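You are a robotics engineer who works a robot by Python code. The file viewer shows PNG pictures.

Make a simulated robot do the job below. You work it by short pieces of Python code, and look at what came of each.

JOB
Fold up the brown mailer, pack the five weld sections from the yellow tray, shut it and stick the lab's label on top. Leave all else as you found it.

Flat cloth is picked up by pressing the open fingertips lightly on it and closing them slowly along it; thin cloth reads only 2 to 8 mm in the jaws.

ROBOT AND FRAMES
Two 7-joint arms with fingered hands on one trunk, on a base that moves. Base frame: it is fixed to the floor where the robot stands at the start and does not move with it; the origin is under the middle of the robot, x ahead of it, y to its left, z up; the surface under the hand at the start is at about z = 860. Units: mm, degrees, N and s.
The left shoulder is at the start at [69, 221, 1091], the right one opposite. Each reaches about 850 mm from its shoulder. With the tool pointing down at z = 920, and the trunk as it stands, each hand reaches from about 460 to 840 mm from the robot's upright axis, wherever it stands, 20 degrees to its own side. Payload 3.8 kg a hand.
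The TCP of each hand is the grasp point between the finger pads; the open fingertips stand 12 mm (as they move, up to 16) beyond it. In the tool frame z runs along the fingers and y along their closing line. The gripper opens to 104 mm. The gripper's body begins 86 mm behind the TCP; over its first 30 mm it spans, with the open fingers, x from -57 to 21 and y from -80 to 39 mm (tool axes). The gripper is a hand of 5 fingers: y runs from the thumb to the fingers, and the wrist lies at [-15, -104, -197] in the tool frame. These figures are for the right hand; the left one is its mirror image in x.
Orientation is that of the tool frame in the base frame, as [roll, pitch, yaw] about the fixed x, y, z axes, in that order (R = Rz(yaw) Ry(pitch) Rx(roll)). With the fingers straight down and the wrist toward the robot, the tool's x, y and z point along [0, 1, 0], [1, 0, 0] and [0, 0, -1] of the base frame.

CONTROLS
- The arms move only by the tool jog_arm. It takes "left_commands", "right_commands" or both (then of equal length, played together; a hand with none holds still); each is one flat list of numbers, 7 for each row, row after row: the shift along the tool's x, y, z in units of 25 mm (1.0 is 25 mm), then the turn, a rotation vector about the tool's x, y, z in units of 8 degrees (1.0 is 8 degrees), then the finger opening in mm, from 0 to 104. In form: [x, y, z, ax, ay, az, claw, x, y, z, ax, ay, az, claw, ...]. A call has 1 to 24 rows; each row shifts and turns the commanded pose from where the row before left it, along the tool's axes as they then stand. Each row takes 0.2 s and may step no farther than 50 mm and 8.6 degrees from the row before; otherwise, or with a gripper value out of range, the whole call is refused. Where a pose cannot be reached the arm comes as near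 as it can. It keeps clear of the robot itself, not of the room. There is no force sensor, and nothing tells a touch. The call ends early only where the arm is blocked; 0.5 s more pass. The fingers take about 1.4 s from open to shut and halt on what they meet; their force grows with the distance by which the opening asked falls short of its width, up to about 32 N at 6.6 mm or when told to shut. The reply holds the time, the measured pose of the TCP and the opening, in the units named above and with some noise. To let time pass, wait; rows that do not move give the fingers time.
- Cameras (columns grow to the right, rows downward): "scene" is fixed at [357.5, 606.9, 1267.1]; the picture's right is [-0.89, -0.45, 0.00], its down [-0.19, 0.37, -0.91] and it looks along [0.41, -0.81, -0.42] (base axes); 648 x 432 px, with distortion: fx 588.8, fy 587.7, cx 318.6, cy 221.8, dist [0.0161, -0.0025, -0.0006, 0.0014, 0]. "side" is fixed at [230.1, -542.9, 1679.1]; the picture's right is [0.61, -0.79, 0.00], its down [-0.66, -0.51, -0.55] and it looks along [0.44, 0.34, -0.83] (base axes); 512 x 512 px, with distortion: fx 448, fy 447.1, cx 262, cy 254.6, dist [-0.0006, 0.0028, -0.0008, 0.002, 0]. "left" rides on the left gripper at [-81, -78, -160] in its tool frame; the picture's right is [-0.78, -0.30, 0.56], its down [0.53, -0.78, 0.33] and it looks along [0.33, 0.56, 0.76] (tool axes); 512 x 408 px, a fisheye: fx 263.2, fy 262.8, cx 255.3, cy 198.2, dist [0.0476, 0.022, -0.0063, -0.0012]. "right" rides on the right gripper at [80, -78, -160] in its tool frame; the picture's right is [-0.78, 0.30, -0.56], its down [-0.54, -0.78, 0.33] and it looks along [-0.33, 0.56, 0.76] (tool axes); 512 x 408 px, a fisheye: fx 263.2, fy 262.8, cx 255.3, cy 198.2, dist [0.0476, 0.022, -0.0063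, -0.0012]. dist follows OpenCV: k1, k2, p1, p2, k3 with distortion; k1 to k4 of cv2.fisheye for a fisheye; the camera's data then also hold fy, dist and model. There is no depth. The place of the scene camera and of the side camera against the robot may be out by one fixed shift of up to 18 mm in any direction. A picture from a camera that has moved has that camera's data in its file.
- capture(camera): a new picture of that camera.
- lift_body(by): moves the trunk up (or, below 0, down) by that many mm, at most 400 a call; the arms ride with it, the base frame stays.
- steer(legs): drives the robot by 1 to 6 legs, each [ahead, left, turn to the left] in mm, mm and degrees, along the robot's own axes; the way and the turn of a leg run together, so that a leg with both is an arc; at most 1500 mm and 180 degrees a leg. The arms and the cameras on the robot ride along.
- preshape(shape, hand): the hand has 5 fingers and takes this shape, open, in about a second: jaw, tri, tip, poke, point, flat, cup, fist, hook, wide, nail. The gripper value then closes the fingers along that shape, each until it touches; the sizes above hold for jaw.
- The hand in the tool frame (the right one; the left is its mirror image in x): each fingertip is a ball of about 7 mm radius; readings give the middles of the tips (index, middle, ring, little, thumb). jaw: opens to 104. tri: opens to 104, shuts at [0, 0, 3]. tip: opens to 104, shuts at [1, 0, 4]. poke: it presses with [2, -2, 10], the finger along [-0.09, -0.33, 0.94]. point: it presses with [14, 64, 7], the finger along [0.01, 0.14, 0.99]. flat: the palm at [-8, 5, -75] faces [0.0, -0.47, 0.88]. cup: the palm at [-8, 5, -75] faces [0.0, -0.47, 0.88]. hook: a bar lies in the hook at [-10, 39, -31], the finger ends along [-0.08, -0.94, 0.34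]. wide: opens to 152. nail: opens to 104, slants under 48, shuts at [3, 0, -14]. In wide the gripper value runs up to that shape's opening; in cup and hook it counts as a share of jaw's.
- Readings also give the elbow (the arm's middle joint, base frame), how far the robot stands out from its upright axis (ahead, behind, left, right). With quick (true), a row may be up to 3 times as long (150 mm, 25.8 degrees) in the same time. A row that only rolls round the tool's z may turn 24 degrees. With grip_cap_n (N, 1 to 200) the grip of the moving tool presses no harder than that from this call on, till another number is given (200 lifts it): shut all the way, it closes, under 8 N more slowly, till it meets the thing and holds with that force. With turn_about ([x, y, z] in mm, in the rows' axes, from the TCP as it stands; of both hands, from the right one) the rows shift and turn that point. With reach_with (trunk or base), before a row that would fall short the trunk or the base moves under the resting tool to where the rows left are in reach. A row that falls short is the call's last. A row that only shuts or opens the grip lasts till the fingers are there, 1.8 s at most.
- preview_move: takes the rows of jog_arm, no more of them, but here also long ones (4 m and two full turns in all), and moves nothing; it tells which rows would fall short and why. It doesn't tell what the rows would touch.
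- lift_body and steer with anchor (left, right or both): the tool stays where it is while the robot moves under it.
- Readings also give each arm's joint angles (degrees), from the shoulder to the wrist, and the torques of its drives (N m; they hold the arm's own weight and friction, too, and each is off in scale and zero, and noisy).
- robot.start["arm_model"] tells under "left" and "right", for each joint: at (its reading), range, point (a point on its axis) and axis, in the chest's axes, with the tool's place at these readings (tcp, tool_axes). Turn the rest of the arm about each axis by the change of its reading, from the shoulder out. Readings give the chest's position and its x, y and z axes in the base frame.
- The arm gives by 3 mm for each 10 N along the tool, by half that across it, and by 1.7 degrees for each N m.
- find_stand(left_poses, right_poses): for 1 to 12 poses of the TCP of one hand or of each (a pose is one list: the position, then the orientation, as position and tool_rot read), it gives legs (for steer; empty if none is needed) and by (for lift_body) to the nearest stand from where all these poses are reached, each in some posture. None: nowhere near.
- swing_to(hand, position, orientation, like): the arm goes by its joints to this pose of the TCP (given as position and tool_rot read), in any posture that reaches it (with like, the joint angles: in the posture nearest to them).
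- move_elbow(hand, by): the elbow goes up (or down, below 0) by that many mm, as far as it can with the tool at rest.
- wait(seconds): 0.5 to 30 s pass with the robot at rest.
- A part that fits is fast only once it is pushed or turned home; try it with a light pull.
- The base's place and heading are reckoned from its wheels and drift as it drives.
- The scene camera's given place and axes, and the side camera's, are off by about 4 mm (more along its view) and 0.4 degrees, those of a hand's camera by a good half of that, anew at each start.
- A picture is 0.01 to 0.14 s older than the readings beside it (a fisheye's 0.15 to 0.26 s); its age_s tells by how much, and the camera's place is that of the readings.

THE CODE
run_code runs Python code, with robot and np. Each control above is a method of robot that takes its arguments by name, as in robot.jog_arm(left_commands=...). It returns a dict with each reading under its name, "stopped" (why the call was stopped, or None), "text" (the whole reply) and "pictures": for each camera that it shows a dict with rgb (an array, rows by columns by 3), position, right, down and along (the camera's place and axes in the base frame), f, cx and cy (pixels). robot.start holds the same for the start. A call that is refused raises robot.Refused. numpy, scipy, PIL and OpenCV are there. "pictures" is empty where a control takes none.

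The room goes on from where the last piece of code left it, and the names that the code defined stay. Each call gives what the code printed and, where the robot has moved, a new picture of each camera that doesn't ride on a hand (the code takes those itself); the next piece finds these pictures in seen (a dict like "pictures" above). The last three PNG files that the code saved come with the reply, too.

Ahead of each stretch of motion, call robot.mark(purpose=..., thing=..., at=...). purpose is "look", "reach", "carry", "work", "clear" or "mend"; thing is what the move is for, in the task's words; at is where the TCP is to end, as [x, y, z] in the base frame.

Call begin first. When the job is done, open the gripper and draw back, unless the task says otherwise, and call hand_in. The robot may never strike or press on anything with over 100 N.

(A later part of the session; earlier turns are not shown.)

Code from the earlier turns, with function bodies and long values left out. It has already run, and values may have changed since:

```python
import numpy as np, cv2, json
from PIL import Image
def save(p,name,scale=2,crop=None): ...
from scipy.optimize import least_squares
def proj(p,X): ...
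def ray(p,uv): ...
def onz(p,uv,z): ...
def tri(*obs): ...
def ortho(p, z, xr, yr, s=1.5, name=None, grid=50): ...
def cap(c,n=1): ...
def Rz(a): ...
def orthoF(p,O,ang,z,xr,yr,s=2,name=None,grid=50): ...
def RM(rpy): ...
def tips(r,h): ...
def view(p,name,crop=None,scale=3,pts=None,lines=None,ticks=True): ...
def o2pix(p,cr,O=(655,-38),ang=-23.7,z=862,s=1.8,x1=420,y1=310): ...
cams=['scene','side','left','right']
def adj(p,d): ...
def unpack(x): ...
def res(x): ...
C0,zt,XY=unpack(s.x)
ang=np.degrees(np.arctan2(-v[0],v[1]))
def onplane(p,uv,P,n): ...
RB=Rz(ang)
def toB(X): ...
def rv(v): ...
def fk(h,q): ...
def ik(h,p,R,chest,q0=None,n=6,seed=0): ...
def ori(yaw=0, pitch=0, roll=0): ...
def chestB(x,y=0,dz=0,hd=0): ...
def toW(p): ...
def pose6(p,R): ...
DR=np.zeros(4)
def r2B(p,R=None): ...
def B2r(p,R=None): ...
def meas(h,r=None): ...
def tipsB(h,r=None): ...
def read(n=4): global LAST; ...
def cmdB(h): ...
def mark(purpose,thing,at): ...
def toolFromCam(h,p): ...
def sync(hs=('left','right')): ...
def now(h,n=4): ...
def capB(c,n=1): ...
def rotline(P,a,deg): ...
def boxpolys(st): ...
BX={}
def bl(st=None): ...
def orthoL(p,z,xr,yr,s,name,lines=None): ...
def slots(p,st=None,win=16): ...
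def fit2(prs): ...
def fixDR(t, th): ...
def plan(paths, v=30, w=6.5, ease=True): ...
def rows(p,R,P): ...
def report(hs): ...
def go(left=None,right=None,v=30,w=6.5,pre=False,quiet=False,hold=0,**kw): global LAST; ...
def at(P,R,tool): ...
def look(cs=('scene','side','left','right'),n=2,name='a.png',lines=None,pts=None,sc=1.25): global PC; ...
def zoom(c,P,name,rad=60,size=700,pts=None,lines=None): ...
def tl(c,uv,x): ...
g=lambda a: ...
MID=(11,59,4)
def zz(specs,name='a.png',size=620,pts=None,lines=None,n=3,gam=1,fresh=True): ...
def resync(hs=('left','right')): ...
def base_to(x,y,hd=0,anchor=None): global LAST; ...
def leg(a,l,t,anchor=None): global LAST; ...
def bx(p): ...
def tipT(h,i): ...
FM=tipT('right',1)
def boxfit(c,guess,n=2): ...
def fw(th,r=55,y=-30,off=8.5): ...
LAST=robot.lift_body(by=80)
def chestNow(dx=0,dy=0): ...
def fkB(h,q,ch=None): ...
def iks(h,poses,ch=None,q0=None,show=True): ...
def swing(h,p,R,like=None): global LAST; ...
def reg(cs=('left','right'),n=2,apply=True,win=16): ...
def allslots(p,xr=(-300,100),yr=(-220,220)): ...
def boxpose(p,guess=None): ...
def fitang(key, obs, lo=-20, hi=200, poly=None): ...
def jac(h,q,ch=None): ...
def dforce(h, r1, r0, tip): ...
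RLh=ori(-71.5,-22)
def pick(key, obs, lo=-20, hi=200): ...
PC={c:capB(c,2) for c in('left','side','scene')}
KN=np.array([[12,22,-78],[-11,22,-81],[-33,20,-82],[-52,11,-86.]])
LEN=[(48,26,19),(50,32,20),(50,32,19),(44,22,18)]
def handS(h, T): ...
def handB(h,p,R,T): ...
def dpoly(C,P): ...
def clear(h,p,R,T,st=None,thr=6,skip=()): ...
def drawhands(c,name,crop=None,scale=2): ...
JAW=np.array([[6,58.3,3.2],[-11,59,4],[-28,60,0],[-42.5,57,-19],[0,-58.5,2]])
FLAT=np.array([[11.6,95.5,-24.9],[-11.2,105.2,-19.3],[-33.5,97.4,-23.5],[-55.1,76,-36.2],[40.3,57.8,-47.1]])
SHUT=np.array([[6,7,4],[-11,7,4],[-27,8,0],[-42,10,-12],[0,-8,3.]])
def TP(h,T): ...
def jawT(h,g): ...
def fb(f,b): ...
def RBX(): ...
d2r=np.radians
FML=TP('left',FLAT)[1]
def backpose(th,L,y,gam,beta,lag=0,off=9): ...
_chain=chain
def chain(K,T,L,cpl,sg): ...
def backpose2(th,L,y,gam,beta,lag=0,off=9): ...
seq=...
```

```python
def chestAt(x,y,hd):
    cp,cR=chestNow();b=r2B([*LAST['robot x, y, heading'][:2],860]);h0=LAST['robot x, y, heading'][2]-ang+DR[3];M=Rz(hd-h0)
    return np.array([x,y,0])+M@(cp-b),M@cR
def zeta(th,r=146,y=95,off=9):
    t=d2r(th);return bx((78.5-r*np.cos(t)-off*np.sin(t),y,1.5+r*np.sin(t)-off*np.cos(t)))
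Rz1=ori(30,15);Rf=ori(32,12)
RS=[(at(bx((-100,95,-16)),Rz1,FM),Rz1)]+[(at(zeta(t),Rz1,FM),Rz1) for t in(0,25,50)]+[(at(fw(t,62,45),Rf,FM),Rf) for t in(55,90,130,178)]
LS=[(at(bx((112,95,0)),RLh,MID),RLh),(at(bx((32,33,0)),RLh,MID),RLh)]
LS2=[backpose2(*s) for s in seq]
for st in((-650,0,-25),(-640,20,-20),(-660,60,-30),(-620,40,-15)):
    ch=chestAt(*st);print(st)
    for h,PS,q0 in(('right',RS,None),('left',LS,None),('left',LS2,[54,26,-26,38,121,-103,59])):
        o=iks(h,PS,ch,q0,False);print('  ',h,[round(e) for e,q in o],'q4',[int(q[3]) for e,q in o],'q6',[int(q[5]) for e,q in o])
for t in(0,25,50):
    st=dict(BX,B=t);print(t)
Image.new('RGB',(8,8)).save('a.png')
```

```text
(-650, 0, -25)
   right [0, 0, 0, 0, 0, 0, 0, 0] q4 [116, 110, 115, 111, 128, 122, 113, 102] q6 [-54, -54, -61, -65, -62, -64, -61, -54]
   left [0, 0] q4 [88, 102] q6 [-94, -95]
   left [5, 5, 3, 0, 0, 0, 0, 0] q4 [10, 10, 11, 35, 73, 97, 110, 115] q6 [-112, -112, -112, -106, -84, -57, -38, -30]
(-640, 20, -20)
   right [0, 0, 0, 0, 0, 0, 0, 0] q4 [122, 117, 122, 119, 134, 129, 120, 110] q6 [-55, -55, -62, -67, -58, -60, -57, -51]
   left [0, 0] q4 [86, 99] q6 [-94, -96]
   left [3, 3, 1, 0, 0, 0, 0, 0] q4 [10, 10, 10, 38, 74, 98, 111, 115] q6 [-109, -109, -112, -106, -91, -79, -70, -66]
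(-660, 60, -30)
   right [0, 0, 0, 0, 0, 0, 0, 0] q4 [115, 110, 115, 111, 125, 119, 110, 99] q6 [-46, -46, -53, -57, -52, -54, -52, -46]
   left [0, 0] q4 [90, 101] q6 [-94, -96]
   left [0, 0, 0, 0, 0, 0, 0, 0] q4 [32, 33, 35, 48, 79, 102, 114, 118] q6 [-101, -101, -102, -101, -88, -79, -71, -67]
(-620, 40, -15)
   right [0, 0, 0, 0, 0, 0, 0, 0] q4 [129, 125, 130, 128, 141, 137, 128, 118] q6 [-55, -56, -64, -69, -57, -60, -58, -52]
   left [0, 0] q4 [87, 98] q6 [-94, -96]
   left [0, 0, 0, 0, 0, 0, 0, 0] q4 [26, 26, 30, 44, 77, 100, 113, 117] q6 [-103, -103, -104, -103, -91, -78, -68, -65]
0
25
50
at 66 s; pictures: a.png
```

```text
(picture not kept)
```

```python
mark('reach','brown mailer back wall',at(bx((112,95,25)),RLh,MID))
go(left=[(at(bx((15,33,25)),RLh,MID),RLh),(at(bx((30,70,32)),RLh,MID),RLh)],right=[(at(bx((-135,60,10)),Rz1,FM),Rz1),(at(bx((-108,95,-16)),Rz1,FM),Rz1)],quiet=True)
resync()
base_to(-645,50,-25,anchor='both')
report(['left','right']);resync()
PC={c:capB(c,2) for c in cams}
for c in PC: print(c,boxpose(PC[c]))
```

```text
base None [-650.1   50.1    0. ] -24.2
left pos [-121.1  133.    60.5] err [-2.9  7.5 -0.2] [-0.1 -0.1  1. ] grip 99.2 q [ 38  54 -24 108  68 -96 -16] elb [-318.  397.  181.]
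   tips [[-110.0, 80.4, 35.8], [-93.1, 85.6, 34.8], [-78.1, 90.0, 36.6], [-60.8, 89.9, 56.5], [-140.0, 184.9, 80.6]]
right pos [-318.4   25.7  -63.6] err [-1.   4.8 -0.9] [0.3 0.1 0.5] grip 96.0 q [ 46  32 -89 122   5 -50  48] elb [-595. -357.  120.]
   tips [[-250.7, 79.3, -14.5], [-229.0, 66.3, -17.1], [-227.1, 41.9, -15.2], [-235.3, 10.8, -8.9], [-301.6, 82.4, -2.9]]
scene (2, array([-97.2,   2. ]), np.float64(18.55), np.float64(0.0))
side (3, array([-97.8,   3. ]), np.float64(18.52), np.float64(0.1))
left (4, array([-95.1,   7.7]), np.float64(18.9), np.float64(1.0))
right None
at 71 s; pictures: scene, side
```

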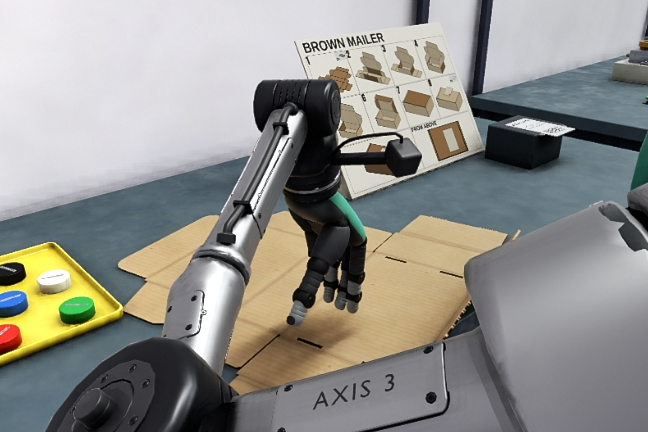

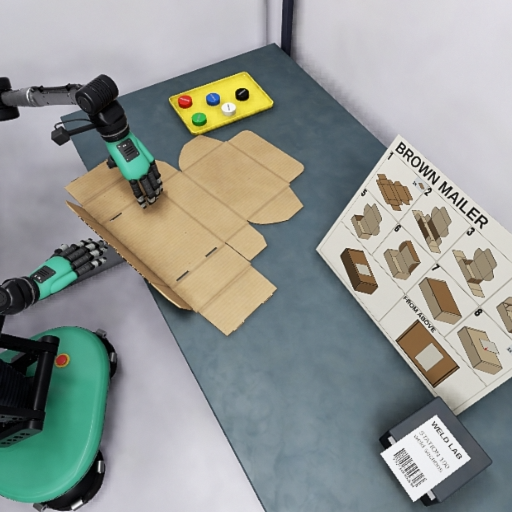

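```python
fixDR(np.array([-95.5,7.7]),18.8)
_bp=boxpolys
def boxpolys(st):
    if not st.get('zeta'): return _bp(st)
    s=dict(st,B=st['zeta'],x=0,y=0,yaw=0);P=_bp(s);T=rotline((78.5,0,1.5),(0,1,0),st['zeta'])
    return {k:(v@T[:3,:3].T+T[:3,3])@Rz(st['yaw']).T+[st['x'],st['y'],0] for k,v in P.items()}
def armclear(h,q,st=None,thr=15):
    pts=fkB(h,q)[2];C=np.r_[np.linspace(pts[3],pts[5],14)];r=np.r_[[70,60,50],np.full(9,33),40,48];out=[]
    for k,P in boxpolys(dict(BX if st is None else st,zs=1.5)).items():
        if k[0]=='s':continue
        d=(dpoly(C,P)-r).min()
        if d<thr: out.append('arm/%s:%.0f'%(k,d))
    on=C[:,0]>-178-.04*C[:,1];d=(np.where(on,C[:,2],np.hypot(np.maximum(C[:,2],0),C[:,0]+178+.04*C[:,1]))-r).min()
    if d<thr+10: out.append('arm/table:%.0f'%d)
    return ' '.join(out)
pL=at(bx((122,98,10)),RLh,MID);qL=iks('left',[(pL,RLh)])[0][1]
for t in(30,40,45,50,55):
    st=dict(BX,zeta=t);print(t,clear('left',pL,RLh,TP('left',JAW),st,15,('B','L')),armclear('left',qL,st),'|',clear('right',at(zeta(t,141,108),Rz1,FM),Rz1,FLAT,st,3))
Image.new('RGB',(8,8)).save('a.png')
```

```text
0.0 [ 44  53 -25  87  67 -93 -33] elb [-304.  381.  187.]
30 middle3/table:3 index3/table:4 ring3/table:6 middle3/EBl:14 index3/EBl:14  | middle3/base:1 ring3/base:1 ring3/F:2 middle3/F:2 middle2/base:3 middle2/F:3
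40 middle3/table:3 index3/table:4 ring3/table:6 middle3/EBl:14 index3/EBl:14  | middle3/base:1 ring3/base:1
45 middle3/table:3 index3/table:4 ring3/table:6 middle3/EBl:14 index3/EBl:14  | middle3/base:1 ring3/base:2
50 middle3/table:3 index3/table:4 ring3/table:6 camera/EFl:12 middle3/EBl:14 index3/EBl:14  | middle3/base:1 ring3/base:2
55 camera/EFl:-0 middle3/table:3 index3/table:4 ring3/table:6 middle3/EBl:14 index3/EBl:14  | middle3/base:1 ring3/base:3
at 71 s; pictures: a.png
```

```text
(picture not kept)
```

```python
RL2=ori(-82,-22);pL=at(bx((120,92,10)),RL2,MID);qL=iks('left',[(pL,RL2)])[0][1]
print(clear('left',pL,RL2,TP('left',JAW),dict(BX,zeta=56),15,('B','L')),armclear('left',qL,dict(BX,zeta=56)))
mark('reach','brown mailer back wall',pL)
go(left=[(pL+[0,0,18],RL2),(pL+[0,0,7],RL2)],right=[(at(bx((-85,108,-16)),Rz1,FM),Rz1),(at(bx((-66,108,-14)),Rz1,FM),Rz1)],v=22);r0=LAST
go(left=[(pL+[0,0,-8],RL2)],v=10);print(dforce('left',LAST,r0,MID))
```

```text
0.0 [ 48  51 -28  82  69 -94 -45] elb [-295.  372.  192.]
camera/EFl:3 middle3/table:3 index3/table:4 ring3/table:6 
left pos [-31.  181.3  44.2] err [0.2 1.9 1.4] [ 0.1 -0.4  0. ] grip 99.2 q [ 47  51 -27  83  69 -95 -44] elb [-294.  372.  195.]
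   tips [[-30.1, 127.5, 19.6], [-12.5, 129.4, 18.6], [3.0, 130.8, 20.4], [19.9, 127.5, 40.4], [-39.7, 235.9, 64.2]]
right pos [-286.    48.1  -58.1] err [-2.3  2.1  1.8] [ 0.3  0.1 -0.2] grip 96.0 q [ 48  24 -87 115   8 -51  47] elb [-569. -330.  110.]
   tips [[-217.2, 100.7, -9.3], [-195.7, 87.3, -12.0], [-194.3, 62.9, -10.0], [-202.9, 32.0, -3.8], [-268.0, 104.5, 2.6]]
left pos [-31.6 177.2  33.8] err [-0.5 -2.1  6. ] [-1.  -0.8  0.1] grip 97.4 q [ 46  51 -26  83  69 -93 -45] elb [-298.  374.  190.]
   tips [[-30.5, 123.0, 10.2], [-14.0, 126.9, 10.5], [2.7, 126.4, 11.2], [19.4, 123.5, 31.4], [-40.5, 232.2, 52.7]]
[  0.3   0.8 -11.1]
at 75 s; pictures: scene, side
```

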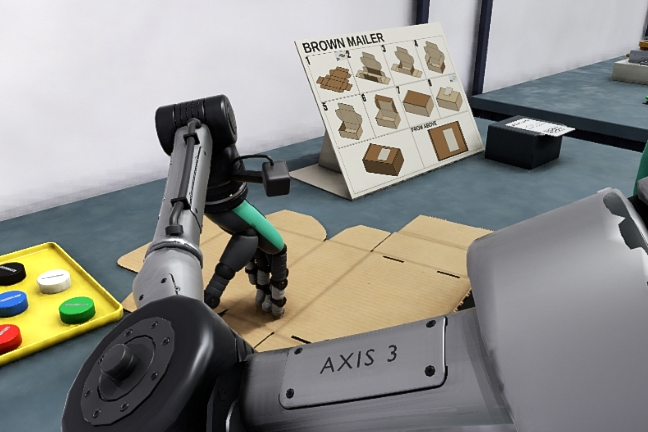

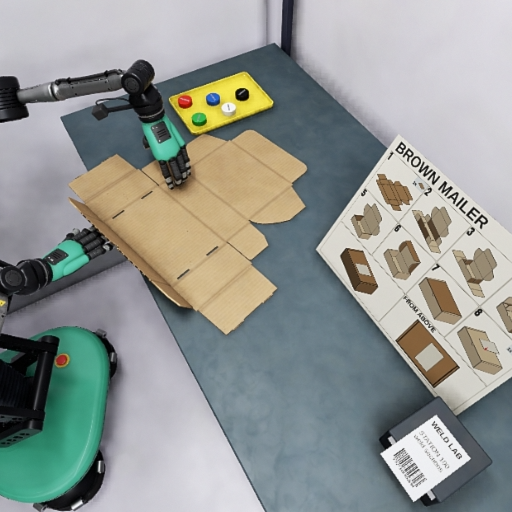

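```python
PC={c:capB(c,2) for c in ('side','left')}
for c in PC: print(c,boxpose(PC[c]))
n_,t,th,e=boxpose(PC['side']);BX.update(x=t[0],y=t[1],yaw=th)
def ib(P): return (np.array(P)-[BX['x'],BX['y'],0])@RBX()
print(ib(tipsB('right')).round(),ib(tipsB('left')).round())
mark('work','brown mailer back wall',at(zeta(54,138,105),Rz1,FM))
go(left=[(pL+[0,0,-12],RL2)],quiet=True)
go(right=[(at(zeta(0,143,105),Rz1,FM),Rz1),(at(zeta(7,143,105),Rz1,FM),Rz1)]+[(at(zeta(t,138,105),Rz1,FM),Rz1) for t in(15,25,35,45,54)],v=16)
PC={c:capB(c,2) for c in cams}
view(PC['side'],'a.png',(20,60,330,370),3,None,bl(dict(BX,zeta=54)))
```

```text
side (4, array([-92.4,   6.1]), np.float64(17.41), np.float64(0.1))
left (3, array([-92.2,   7.1]), np.float64(17.69), np.float64(0.6))
[[ -91.  127.  -10.]
 [ -75.  107.  -12.]
 [ -80.   84.  -11.]
 [ -98.   57.   -4.]
 [-138.  146.    2.]] [[ 94.  93.  10.]
 [111.  92.  11.]
 [127.  86.  11.]
 [142.  79.  31.]
 [117. 200.  53.]]
right pos [-226.4   67.5   65.6] err [-3.9  2.8  3.6] [-0.   0.2 -0.3] grip 96.0 q [ 63  14 -79 113  28 -62  42] elb [-498. -309.  166.]
   tips [[-157.5, 120.2, 114.1], [-136.6, 106.5, 110.3], [-132.8, 83.0, 114.1], [-143.3, 51.5, 119.9], [-208.3, 124.2, 126.0]]
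at 78 s; pictures: scene, side, a.png
```

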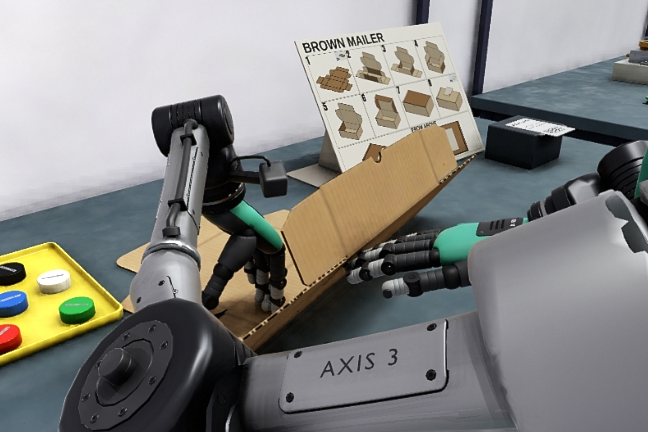

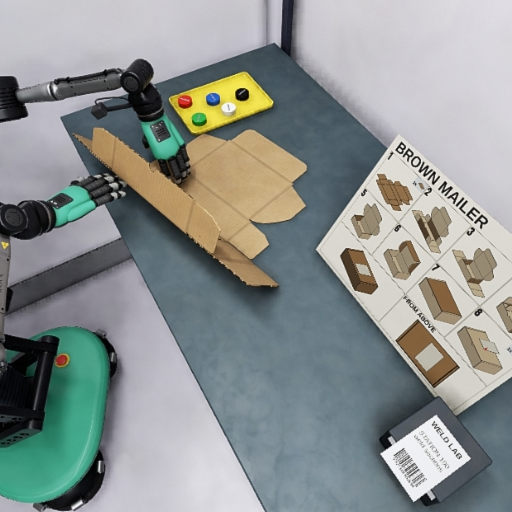

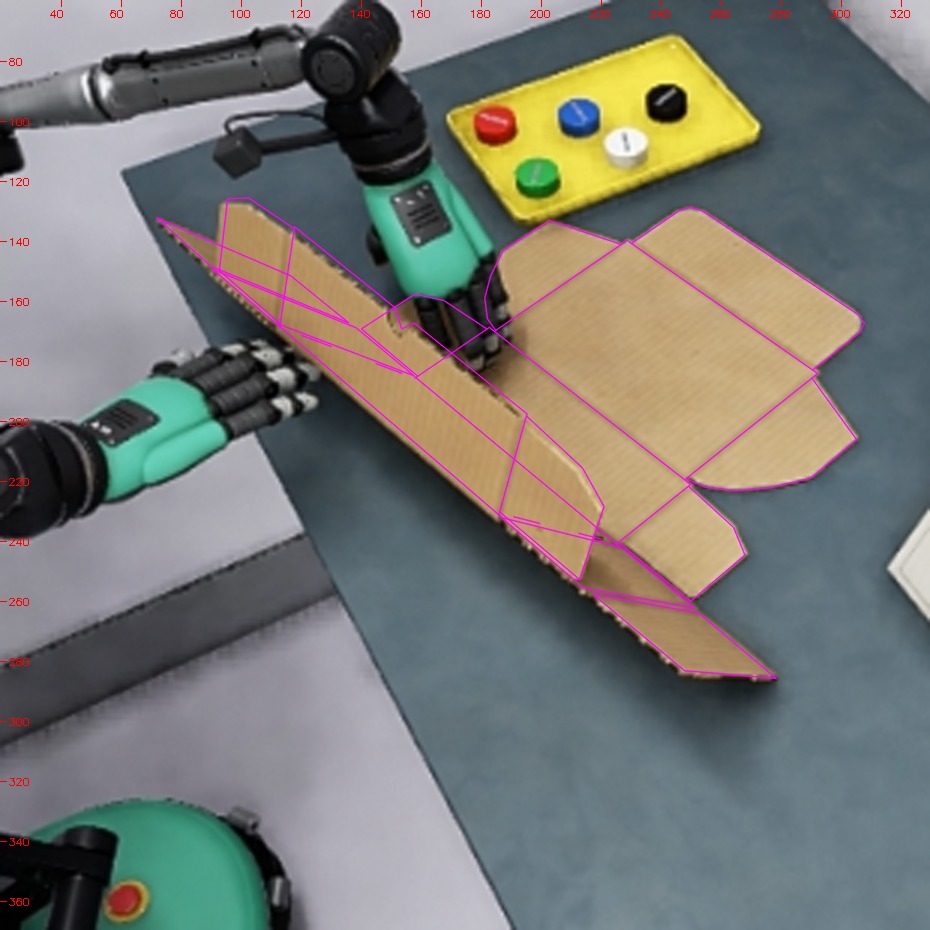

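```python
mark('work','brown mailer back wall',at(bx((34,33,10)),RLh,MID))
go(right=[(at(zeta(t,138,105),Rz1,FM),Rz1) for t in(40,25)]+[(at(bx((-85,90,42)),Rz1,FM),Rz1),(at(bx((-138,45,45)),Rf,FM),Rf)],quiet=True,v=24)
go(left=[(pL+[0,0,22],RL2),(at(bx((75,60,55)),RLh,MID),RLh),(at(bx((36,33,45)),RLh,MID),RLh),(at(bx((34,33,17)),RLh,MID),RLh)],v=20)
PC={c:capB(c,2) for c in cams}
for c in PC: print(c,boxpose(PC[c]))
BX['B']=27
view(PC['side'],'a.png',(20,60,330,370),3,None,bl())
```

```text
left pos [-98.5  96.2  42.5] err [-1.4  1.5 -0.3] [ 0.2 -0.3  0.2] grip 99.0 q [ 44  47 -29 100  63 -96 -17] elb [-301.  359.  167.]
   tips [[-87.7, 43.5, 17.8], [-71.2, 48.7, 16.3], [-55.7, 53.0, 18.6], [-38.5, 52.8, 38.5], [-117.2, 148.3, 62.6]]
scene (2, array([-86.3,  -0.6]), np.float64(17.53), np.float64(1.3))
side (2, array([-91. ,  13.1]), np.float64(17.54), np.float64(1.5))
left (2, array([-92.3,   7.6]), np.float64(17.13), np.float64(0.5))
right None
at 83 s; pictures: scene, side, a.png
```

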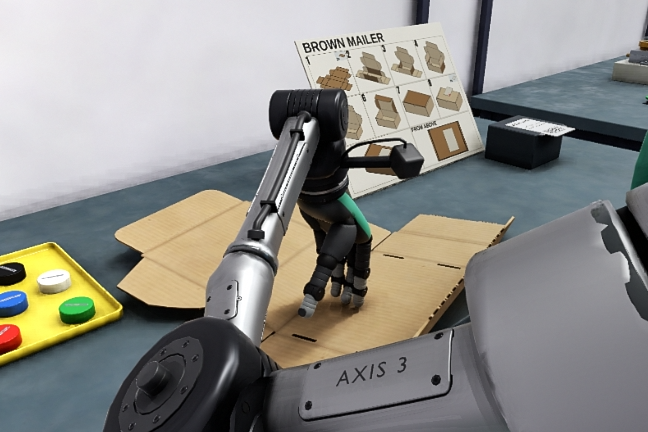

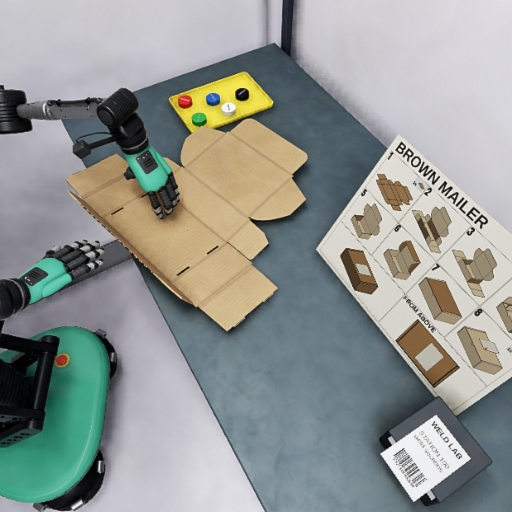

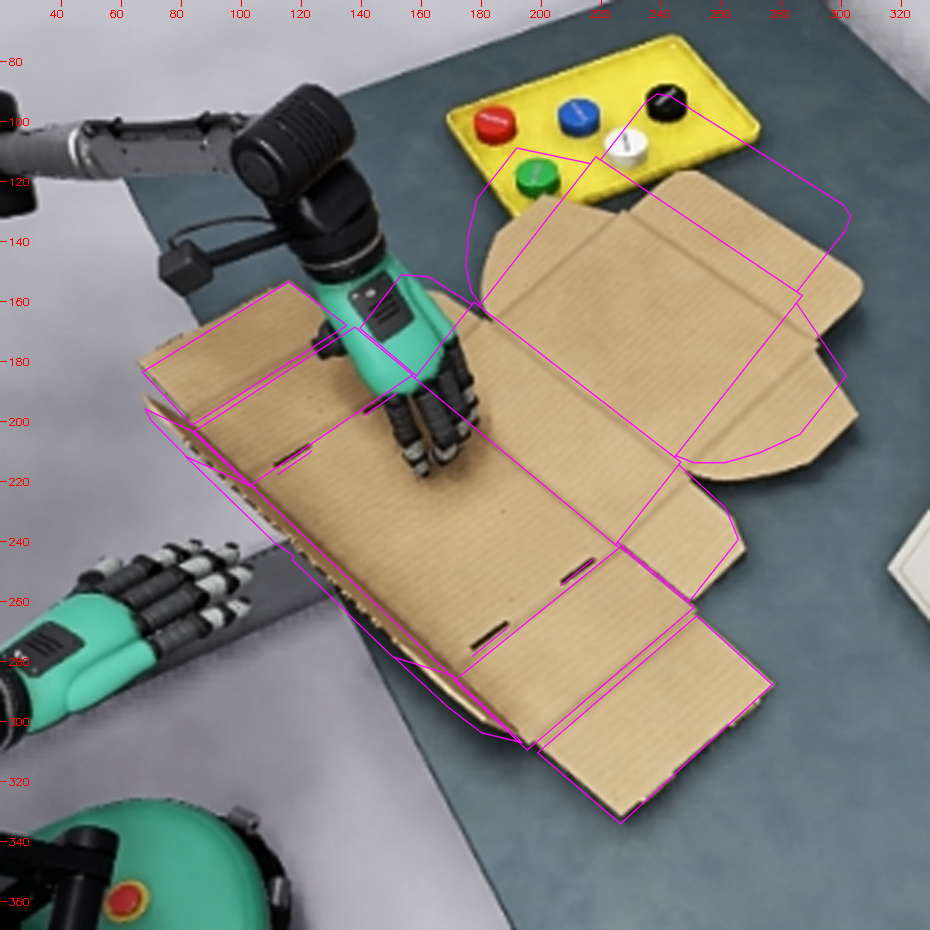

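```python
r0=LAST
go(left=[(at(bx((34,33,-4)),RLh,MID),RLh)],v=12);print(dforce('left',LAST,r0,MID))
PC={c:capB(c,2) for c in ('side','left')}
for c in PC: print(c,boxpose(PC[c]))
n_,t,th,e=boxpose(PC['side']);BX.update(x=t[0],y=t[1],yaw=th)
print(ib(tipsB('left')).round())
mark('work','brown mailer front wall',at(fw(165,60,45),Rf,FM))
go(right=[(at(fw(t,60,45),Rf,FM),Rf) for t in(60,80,100,120,135,150,165)],v=14)
print(ib(tipsB('right')).round(),LAST['right_joint torques'])
PC={c:capB(c,2) for c in cams};BX.update(F=160,B=20)
view(PC['left'],'a.png',None,1.6,None,bl());view(PC['side'],'b.png',(20,60,330,370),3,None,bl())
```

```text
left pos [-96.3  90.5  31.2] err [ 0.8 -4.2  9.4] [-1.6 -1.4  0. ] grip 100.1 q [ 41  47 -29 100  62 -92 -18] elb [-306.  359.  165.]
   tips [[-85.2, 37.0, 8.4], [-69.7, 47.1, 10.1], [-53.2, 46.4, 9.6], [-36.4, 46.8, 29.8], [-115.1, 143.3, 49.2]]
[  1.5   0.4 -21. ]
side (3, array([-92.5,   4.8]), np.float64(17.61), np.float64(0.2))
left (4, array([-92.2,   5.1]), np.float64(18.32), np.float64(1.7))
[[ 17.  29.   8.]
 [ 34.  33.  10.]
 [ 50.  28.  10.]
 [ 66.  23.  30.]
 [ 20. 139.  49.]]
right pos [-222.5   -1.    -8.1] err [-4.9  1.1  7.4] [ 1.2 -3.  -0. ] grip 96.0 q [ 59  26 -82 110  29 -46  35] elb [-543. -352.  162.]
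   tips [[-156.2, 54.6, 40.8], [-132.1, 42.8, 46.1], [-130.2, 17.8, 43.3], [-139.5, -13.5, 47.3], [-207.3, 56.7, 52.1]]
[[-46.  67.  41.]
 [-26.  48.  46.]
 [-32.  24.  43.]
 [-50.  -3.  47.]
 [-94.  84.  52.]] [10.97, -2.02, 5.17, 0.92, -0.17, 0.24, 0.05]
at 87 s; pictures: scene, side, a.png, b.png
```

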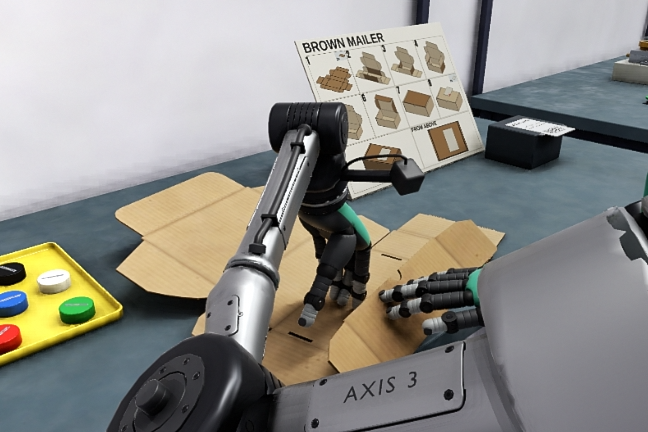

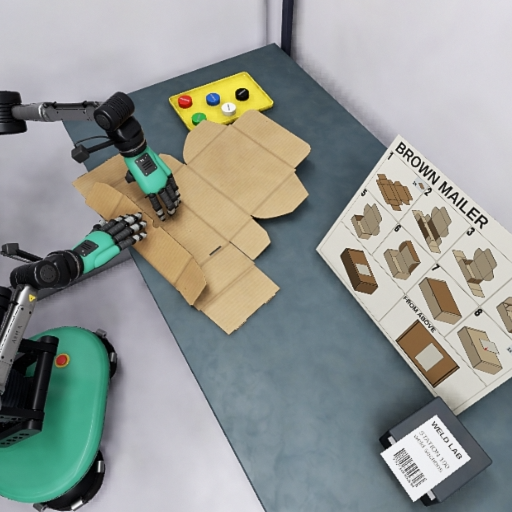

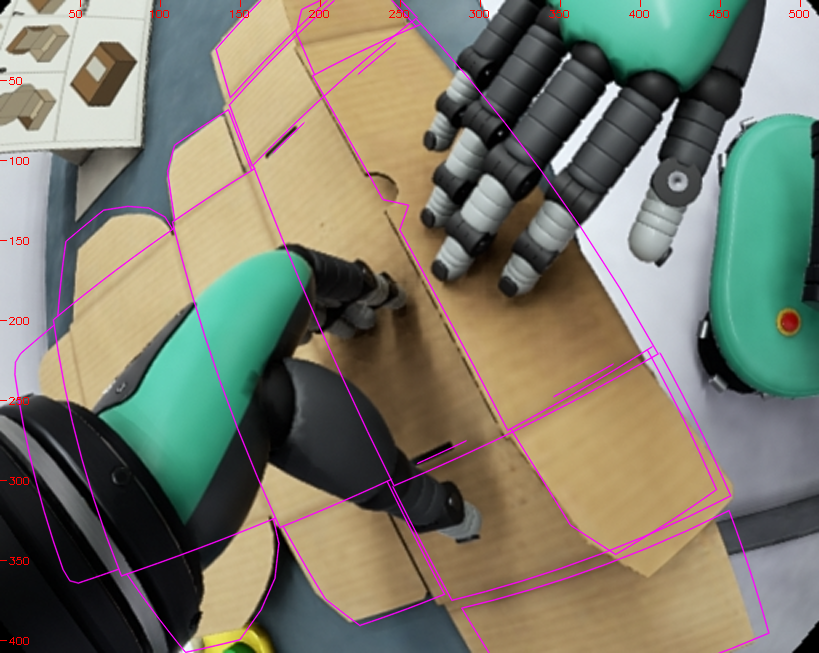

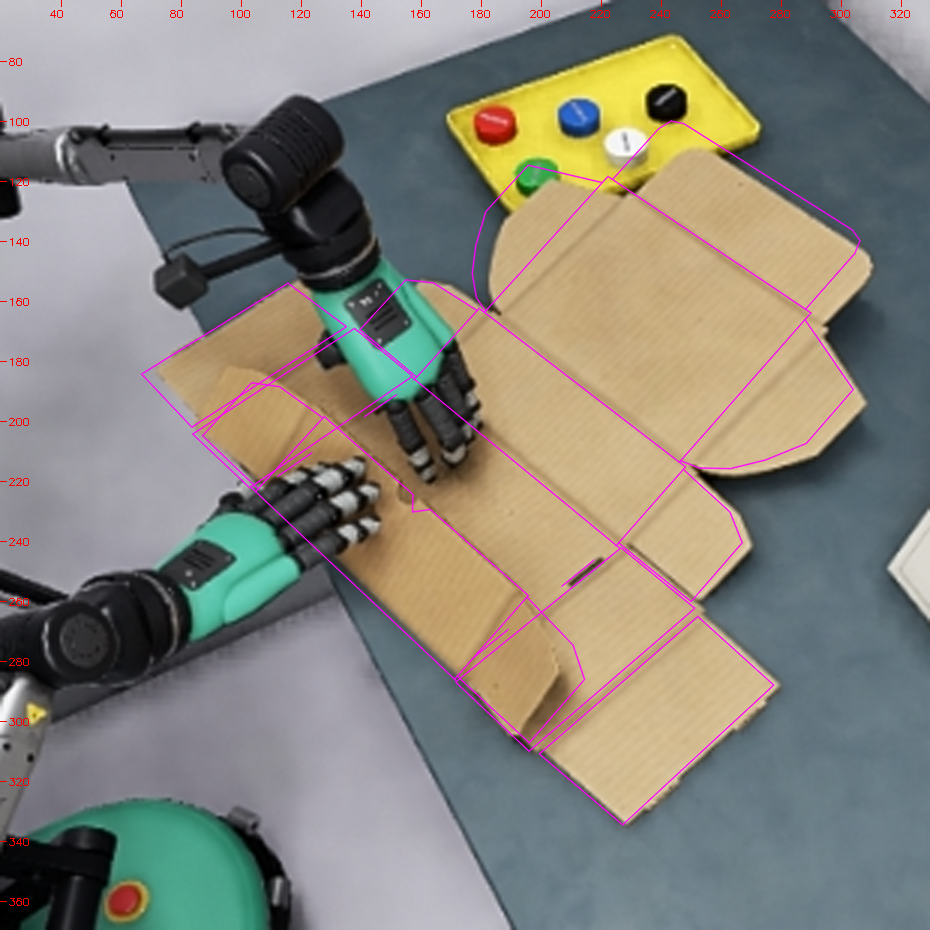

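```python
def fitbox(keys,obs,st=None):
    # obs: (cam,(u,v),panel,vertex) or (cam,(u,v),panel,(i,j)) for a point on edge i-j
    st=dict(BX if st is None else st)
    def r(x):
        s=dict(st);s.update(zip(keys,x));P=boxpolys(s);o=[]
        for c,uv,n,i in obs:
            if isinstance(i,tuple):
                L=proj(PC[c],np.linspace(P[n][i[0]],P[n][i[1]],30));k=np.argmin(np.sum((L-uv)**2,1));k=min(k,28);t=L[k+1]-L[k];t/=np.linalg.norm(t);d=np.array(uv)-L[k];o.append(t[0]*d[1]-t[1]*d[0])
            else: o+=list(proj(PC[c],P[n][i])[0]-uv)
        return np.array(o)
    s=least_squares(r,[st.get(k,0) for k in keys],x_scale=1,diff_step=None);st.update(zip(keys,[round(float(v),1) for v in s.x]))
    print({k:st[k] for k in keys},'res',s.fun.round(1));return st
def px(x,y,sc,crop=(0,0)): return ((x+.5)/sc-.5+crop[0],(y+.5)/sc-.5+crop[1])
f=lambda x,y:px(x,y,3,(20,60))
BX=fitbox(['x','y','yaw','F','B'],[('side',f(780,684),'Ir',2),('side',f(628,823),'Ir',1),('side',f(163,358),'Il',1),('side',f(626,544),'base',3),('side',f(753,546),'EBr',2),('side',f(866,404),'Dr',5),('side',f(560,668),'EFr',2),('side',f(226,366),'EFl',2),('side',f(514,575),'F',1)])
view(PC['side'],'b.png',(20,60,330,370),3,None,bl());print(ib(tipsB('left')).round(),ib(tipsB('right')).round())
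```

```text
{'x': -82.8, 'y': 7.4, 'yaw': 16.5, 'F': 128.3, 'B': 13.0} res [-0.2 -0.6 -0.7 -1.4 -1.9  1.5  1.  -0.1 -0.1 -0.8  0.7  0.1  2.1  0.7
  3.2 -1.5 -3.7  2.2]
[[  8.  33.  11.]
 [ 29.  33.  11.]
 [ 42.  34.  13.]
 [ 56.  29.  33.]
 [  6. 144.  52.]] [[ -57.   66.   41.]
 [ -37.   48.   46.]
 [ -43.   23.   43.]
 [ -60.   -4.   47.]
 [-105.   83.   52.]]
at 87 s; pictures: b.png
```

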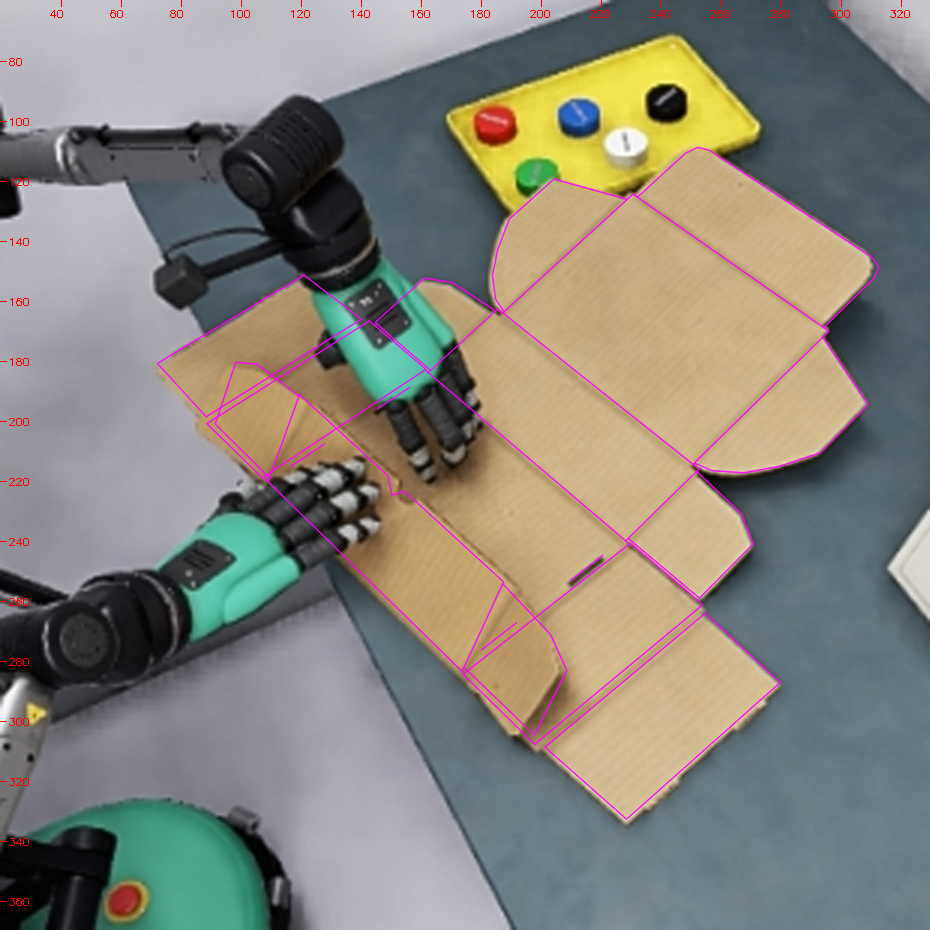

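```python
def mv(h,d): return cmdB(h)[0]+RBX()@np.array(d,float)
go(right=[(mv('right',(6,0,-9)),),(mv('right',(11,0,-19)),)],v=7)
print(ib(tipsB('right')).round(),LAST['right_joint torques'])
PC={c:capB(c,2) for c in cams};BX.update(F=155)
view(PC['left'],'a.png',None,1.6,None,bl());view(PC['side'],'b.png',(20,120,300,370),3,None,bl())
```

```text
right pos [-211.5    3.2  -16.5] err [-4.5  2.2 18. ] [ 2.5 -6.2  0. ] grip 96.0 q [ 57  25 -82 107  24 -42  35] elb [-548. -347.  148.]
   tips [[-148.2, 57.7, 37.3], [-124.4, 45.8, 43.6], [-122.4, 22.6, 40.4], [-131.7, -10.5, 43.2], [-199.8, 59.5, 45.7]]
[[-48.  67.  37.]
 [-29.  49.  44.]
 [-34.  26.  40.]
 [-52.  -3.  43.]
 [-97.  83.  46.]] [6.25, 0.22, 0.53, -3.67, 0.82, -2.16, 0.0]
at 89 s; pictures: scene, side, a.png, b.png
```

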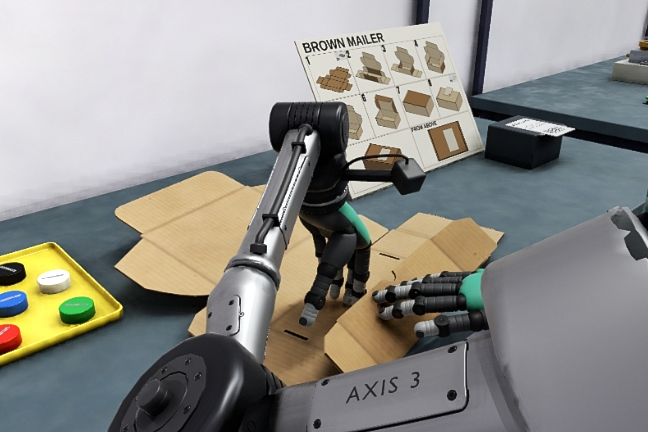

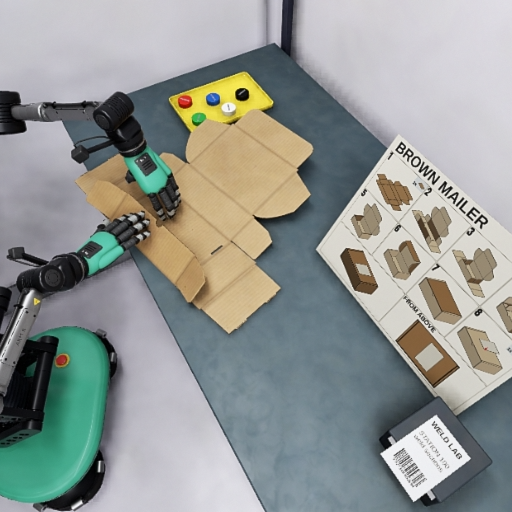

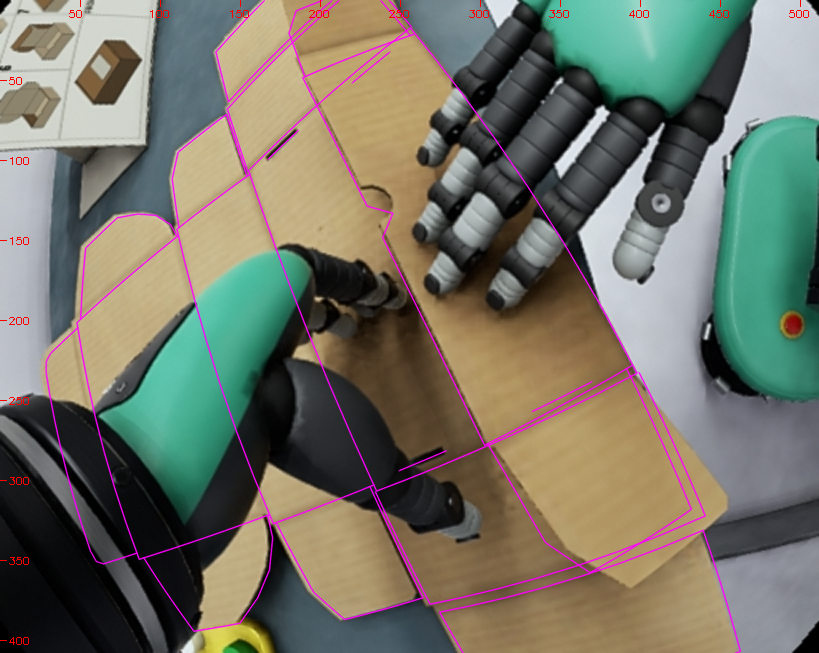

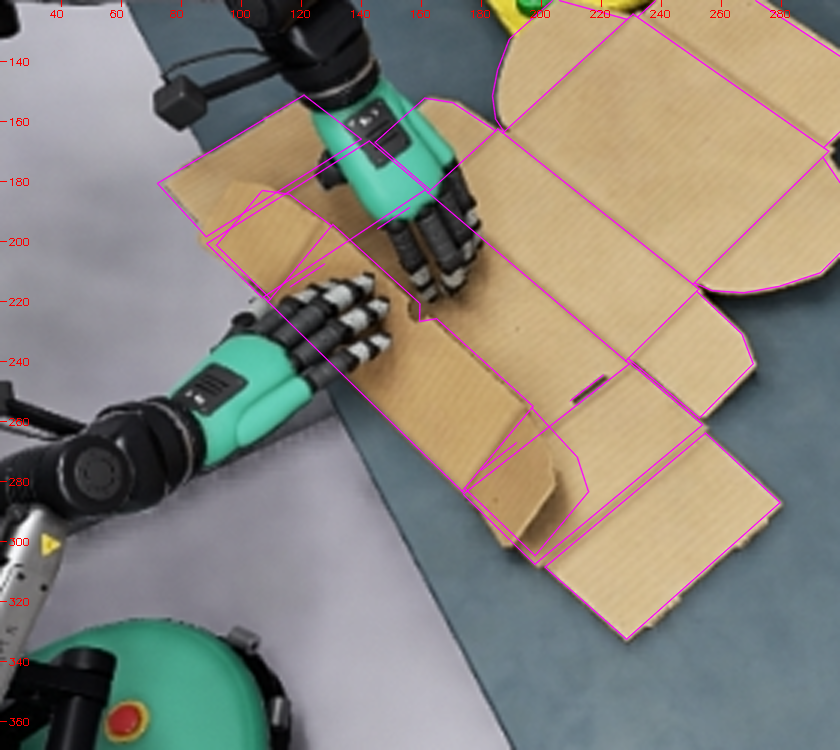

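```python
go(right=[(mv('right',(-7,0,13)),)],v=10,quiet=True)
print(ib(tipsB('right')).round(),LAST['right_joint torques'])
LAST=robot.wait(seconds=10)
print(ib(tipsB('right')).round(),LAST['right_joint torques'])
s_=slots(capB('side',2),BX);print(s_)
mark('clear','brown mailer front wall',at(fw(55,60,45),Rf,FM))
go(right=[(at(fw(t,58,45),Rf,FM),Rf) for t in(135,110,85,58)],v=18,quiet=True)
PC={c:capB(c,2) for c in cams}
for c in PC: print(c,boxpose(PC[c]))
n_,t,th,e=boxpose(PC['side']);BX.update(x=t[0],y=t[1],yaw=th,F=70)
view(PC['left'],'a.png',None,1.6,None,bl());view(PC['side'],'b.png',(20,90,320,370),3,None,bl())
```

```text
[[-48.  65.  42.]
 [-30.  47.  43.]
 [-34.  22.  42.]
 [-51.  -5.  49.]
 [-97.  81.  53.]] [7.23, 1.85, 0.45, -1.01, 1.02, -2.45, -0.04]
[[-49.  66.  43.]
 [-31.  48.  41.]
 [-34.  24.  42.]
 [-52.  -4.  49.]
 [-97.  82.  53.]] [6.53, 2.09, -0.39, -1.57, 1.24, -2.74, -0.13]
[]
scene (3, array([-79.5,   4.9]), np.float64(15.91), np.float64(1.0))
side (3, array([-80.7,   5.5]), np.float64(16.14), np.float64(0.1))
left (3, array([-80.6,   7.5]), np.float64(16.32), np.float64(0.1))
right None
at 102 s; pictures: scene, side, a.png, b.png
```

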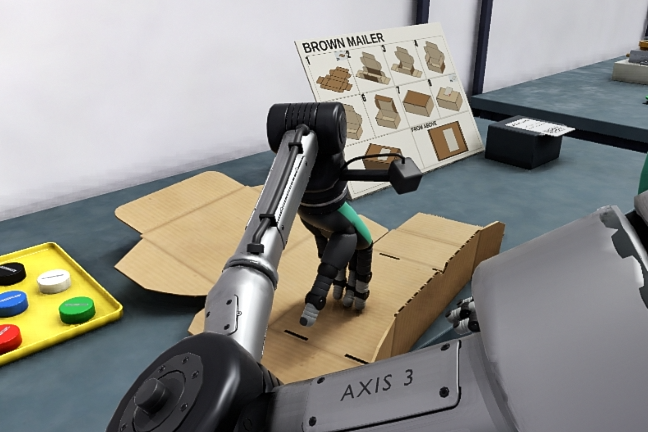

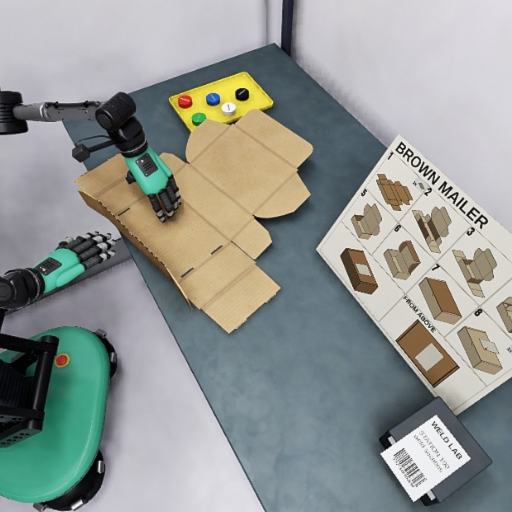

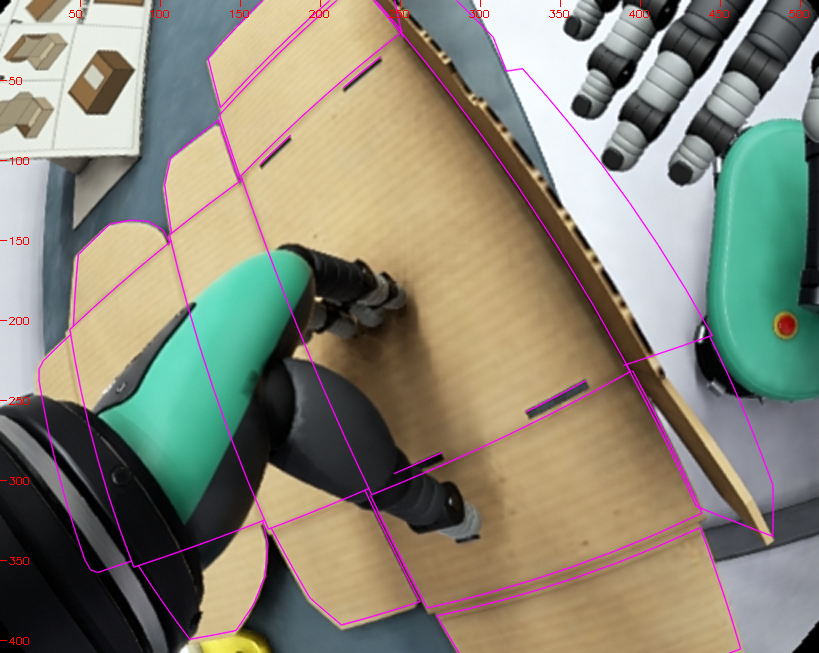

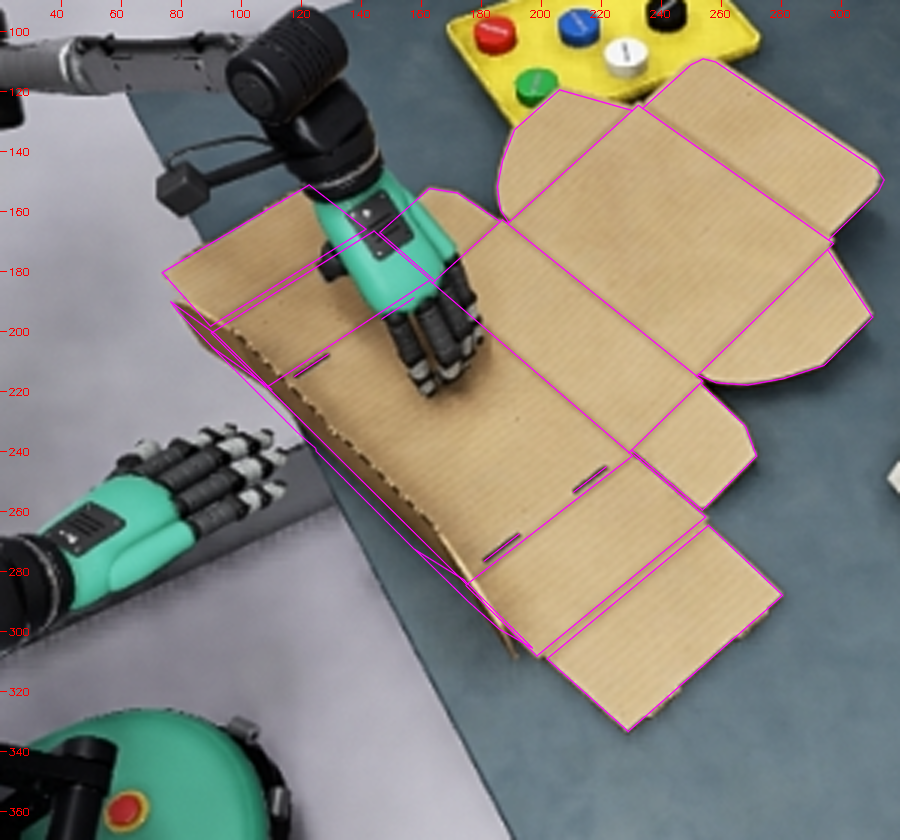

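```python
f=lambda x,y:px(x,y,3,(20,90));g=lambda x,y:px(x,y,1.6)
BX.update(F=84,EFl=-12,EFr=-12)
BX=fitbox(['F','EFl','EFr','B'],[('side',f(436,526),'F',1),('side',f(516,657),'EFr',2),('left',g(657,375),'F',5),('left',g(767,542),'EFl',2),('side',f(873,314),'Dr',5),('side',f(757,456),'EBr',2)])
def pen(h,p,R,T,st,panels=('B','L','Dl','EBl')):
    N,C,r=handB(h,p,R,T);P=boxpolys(dict(st,zs=1.5));P2=boxpolys(dict(st,zs=2.5));o=[]
    for k in panels:
        n=P2[k][0]-P[k][0];sd=(C-P[k][0])@n;e=np.sqrt(np.maximum(dpoly(C,P[k])**2-sd**2,0));m=e<r
        if m.any():
            v=np.where(m,sd+1.5+np.sqrt(np.maximum(r**2-e**2,0)),-99);i=np.argmax(v)
            if v[i]>-4:o.append('%s:%s %.0f'%(k,N[i],v[i]))
    return ' | '.join(o)
seq=[(13,140,215,8,-12,8,22),(13,140,160,8,-12,8,22),(13,138,115,8,-12,8,21),(25,130,105,12,-8,3,10),(40,100,90,20,1,3,9),(55,74,72,24,8,6,9),(90,70,65,25,14,8,9),(115,70,65,22,16,8,9),(135,70,65,18,20,8,9)]
o=iks('left',[backpose2(*s) for s in seq],None,[54,26,-26,38,121,-103,59])
for s,(e,q) in zip(seq,o):
    st=dict(BX,B=s[0]);p,R=backpose2(*s);print(s[0],pen('left',p,R,TP('left',FLAT),st),'||',clear('left',p,R,TP('left',FLAT),st,5,('B','L','Dl','EBl')),armclear('left',q,st))
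RH=ori(16+8,0);pH=at(bx((-18,20,10)),RH,JAW[1]);qH=iks('right',[(pH,RH)])[0][1]
for t in(120,130,135): print(t,clear('right',pH,RH,JAW,dict(BX,B=t),12,('base',)),armclear('right',qH,dict(BX,B=t)))
Image.new('RGB',(8,8)).save('a.png')
```

```text
{'F': 85.1, 'EFl': -9.6, 'EFr': -11.9, 'B': 14.0} res [  0.4   0.3  -6.3 -10.3  -1.1  -3.2  -0.8  -1.   -0.4   0.2  -0.4  -0.3]
   34.4 [  51   49    4   11  117 -101   68] elb [-290.  370.  207.]
   27.7 [ 54  44   0  11 117 -97  67] elb [-279.  347.  205.]
   23.0 [ 57  41  -3  11 118 -94  67] elb [-271.  328.  204.]
   15.0 [  60   42  -16   11  127 -101   52] elb [-265.  325.  216.]
   15.2 [  63   42  -32   11  136 -109   38] elb [-260.  316.  221.]
   6.0 [  67   41  -48   11  143 -112   27] elb [-255.  302.  224.]
   0.0 [ 47  65 -45  66 145 -85  14] elb [-319.  423.  230.]
   0.0 [ 34  79 -41  90 145 -64  -5] elb [-357.  469.  268.]
   0.0 [ 29  86 -43 100 143 -51 -22] elb [-371.  483.  294.]
13  || index3/table:-15 index2/table:-11 thumb2/table:1 middle3/table:5 
13  || index2/table:-9 index1/table:-6 thumb2/table:1 palm/table:4 middle3/table:5 
13 Dl:thumb2 8 || index1/table:1 palm/table:4 arm/table:25
25 L:index3 0 | Dl:thumb2 22 ||  
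40 B:ring3 1 | L:ring3 2 | Dl:thumb1 14 | EBl:little3 5 ||  
55 B:little3 3 | L:middle3 -2 | Dl:thumb1 1 | EBl:little3 3 ||  
90 B:ring3 1 | EBl:little3 -1 ||  
115 B:ring3 1 | EBl:little3 -3 ||  
135 B:ring3 1 ||  
   0.0 [ 69   9 -79  89  44 -63  32] elb [-473. -293.  192.]
120 middle3/table:3 index3/table:4 ring3/table:7 thumb1/F:8 palm/F:9 
130 middle3/table:3 index3/table:4 ring3/table:7 thumb1/F:8 palm/F:9 
135 wrist/T:-9 flange/T:2 middle3/table:3 index3/table:4 ring3/table:7 thumb1/F:8 palm/F:9 arm/T:-5
at 102 s; pictures: a.png
```

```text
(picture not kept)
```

```python
BX['F']=87
def cB(q):
    q=dict(q);q['position']=toB(q['position'])
    for k in('right','down','along'):q[k]=RB.T@q[k]
    return q
A0={c:cB(C0[c]) for c in C0}
fs=lambda x,y:px(x,y,8,(160,65));fc=lambda x,y:px(x,y,7,(0,235));fl=lambda x,y:px(x,y,8,(155,15))
print('tray',tri((A0['side'],fs(268,545)),(A0['scene'],fc(855,505))),tri((A0['side'],fs(680,55)),(A0['left'],fl(240,300))))
PK={}
for n,a,b in(('green',(314,419),(536,491)),('white',(551,339),(375,293))):
    X,e=tri((A0['side'],fs(*a)),(A0['scene'],fc(*b)));print(n,X.round(1),e)
zt_=X[2]
for n,a in(('green',(314,419)),('white',(551,339)),('red',(199,279)),('blue',(424,259)),('black',(657,219))): PK[n]=onz(A0['side'],fs(*a),zt_)[0];print(n,PK[n].round(1))
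print('dia',np.linalg.norm(np.diff(onz(A0['side'],[fs(256,421),fs(372,416)],zt_),axis=0)))
print(onz(A0['side'],[fs(268,545),fs(72,268),fs(680,55),fs(908,295)],13).round())
```

```text
tray (array([ 95.42160336, 264.92671543,  14.27201848]), [1.5, 1.5]) (array([335.11551555, 435.27232323,  13.15487274]), [0.3, 0.3])
green [131.2 307.8  18.8] [0.0, 0.0]
white [219.3 306.5  19.1] [0.0, 0.0]
green [131.1 307.5  19.1]
white [219.3 306.5  19.1]
red [125.8 393.8  19.1]
blue [199.2 366.3  19.1]
black [280.8 347.1  19.1]
dia 38.95006918883658
[[ 95. 265.  13.]
 [ 91. 429.  13.]
 [335. 436.  13.]
 [342. 275.  13.]]
at 102 s; pictures: none, as the robot has not moved
```

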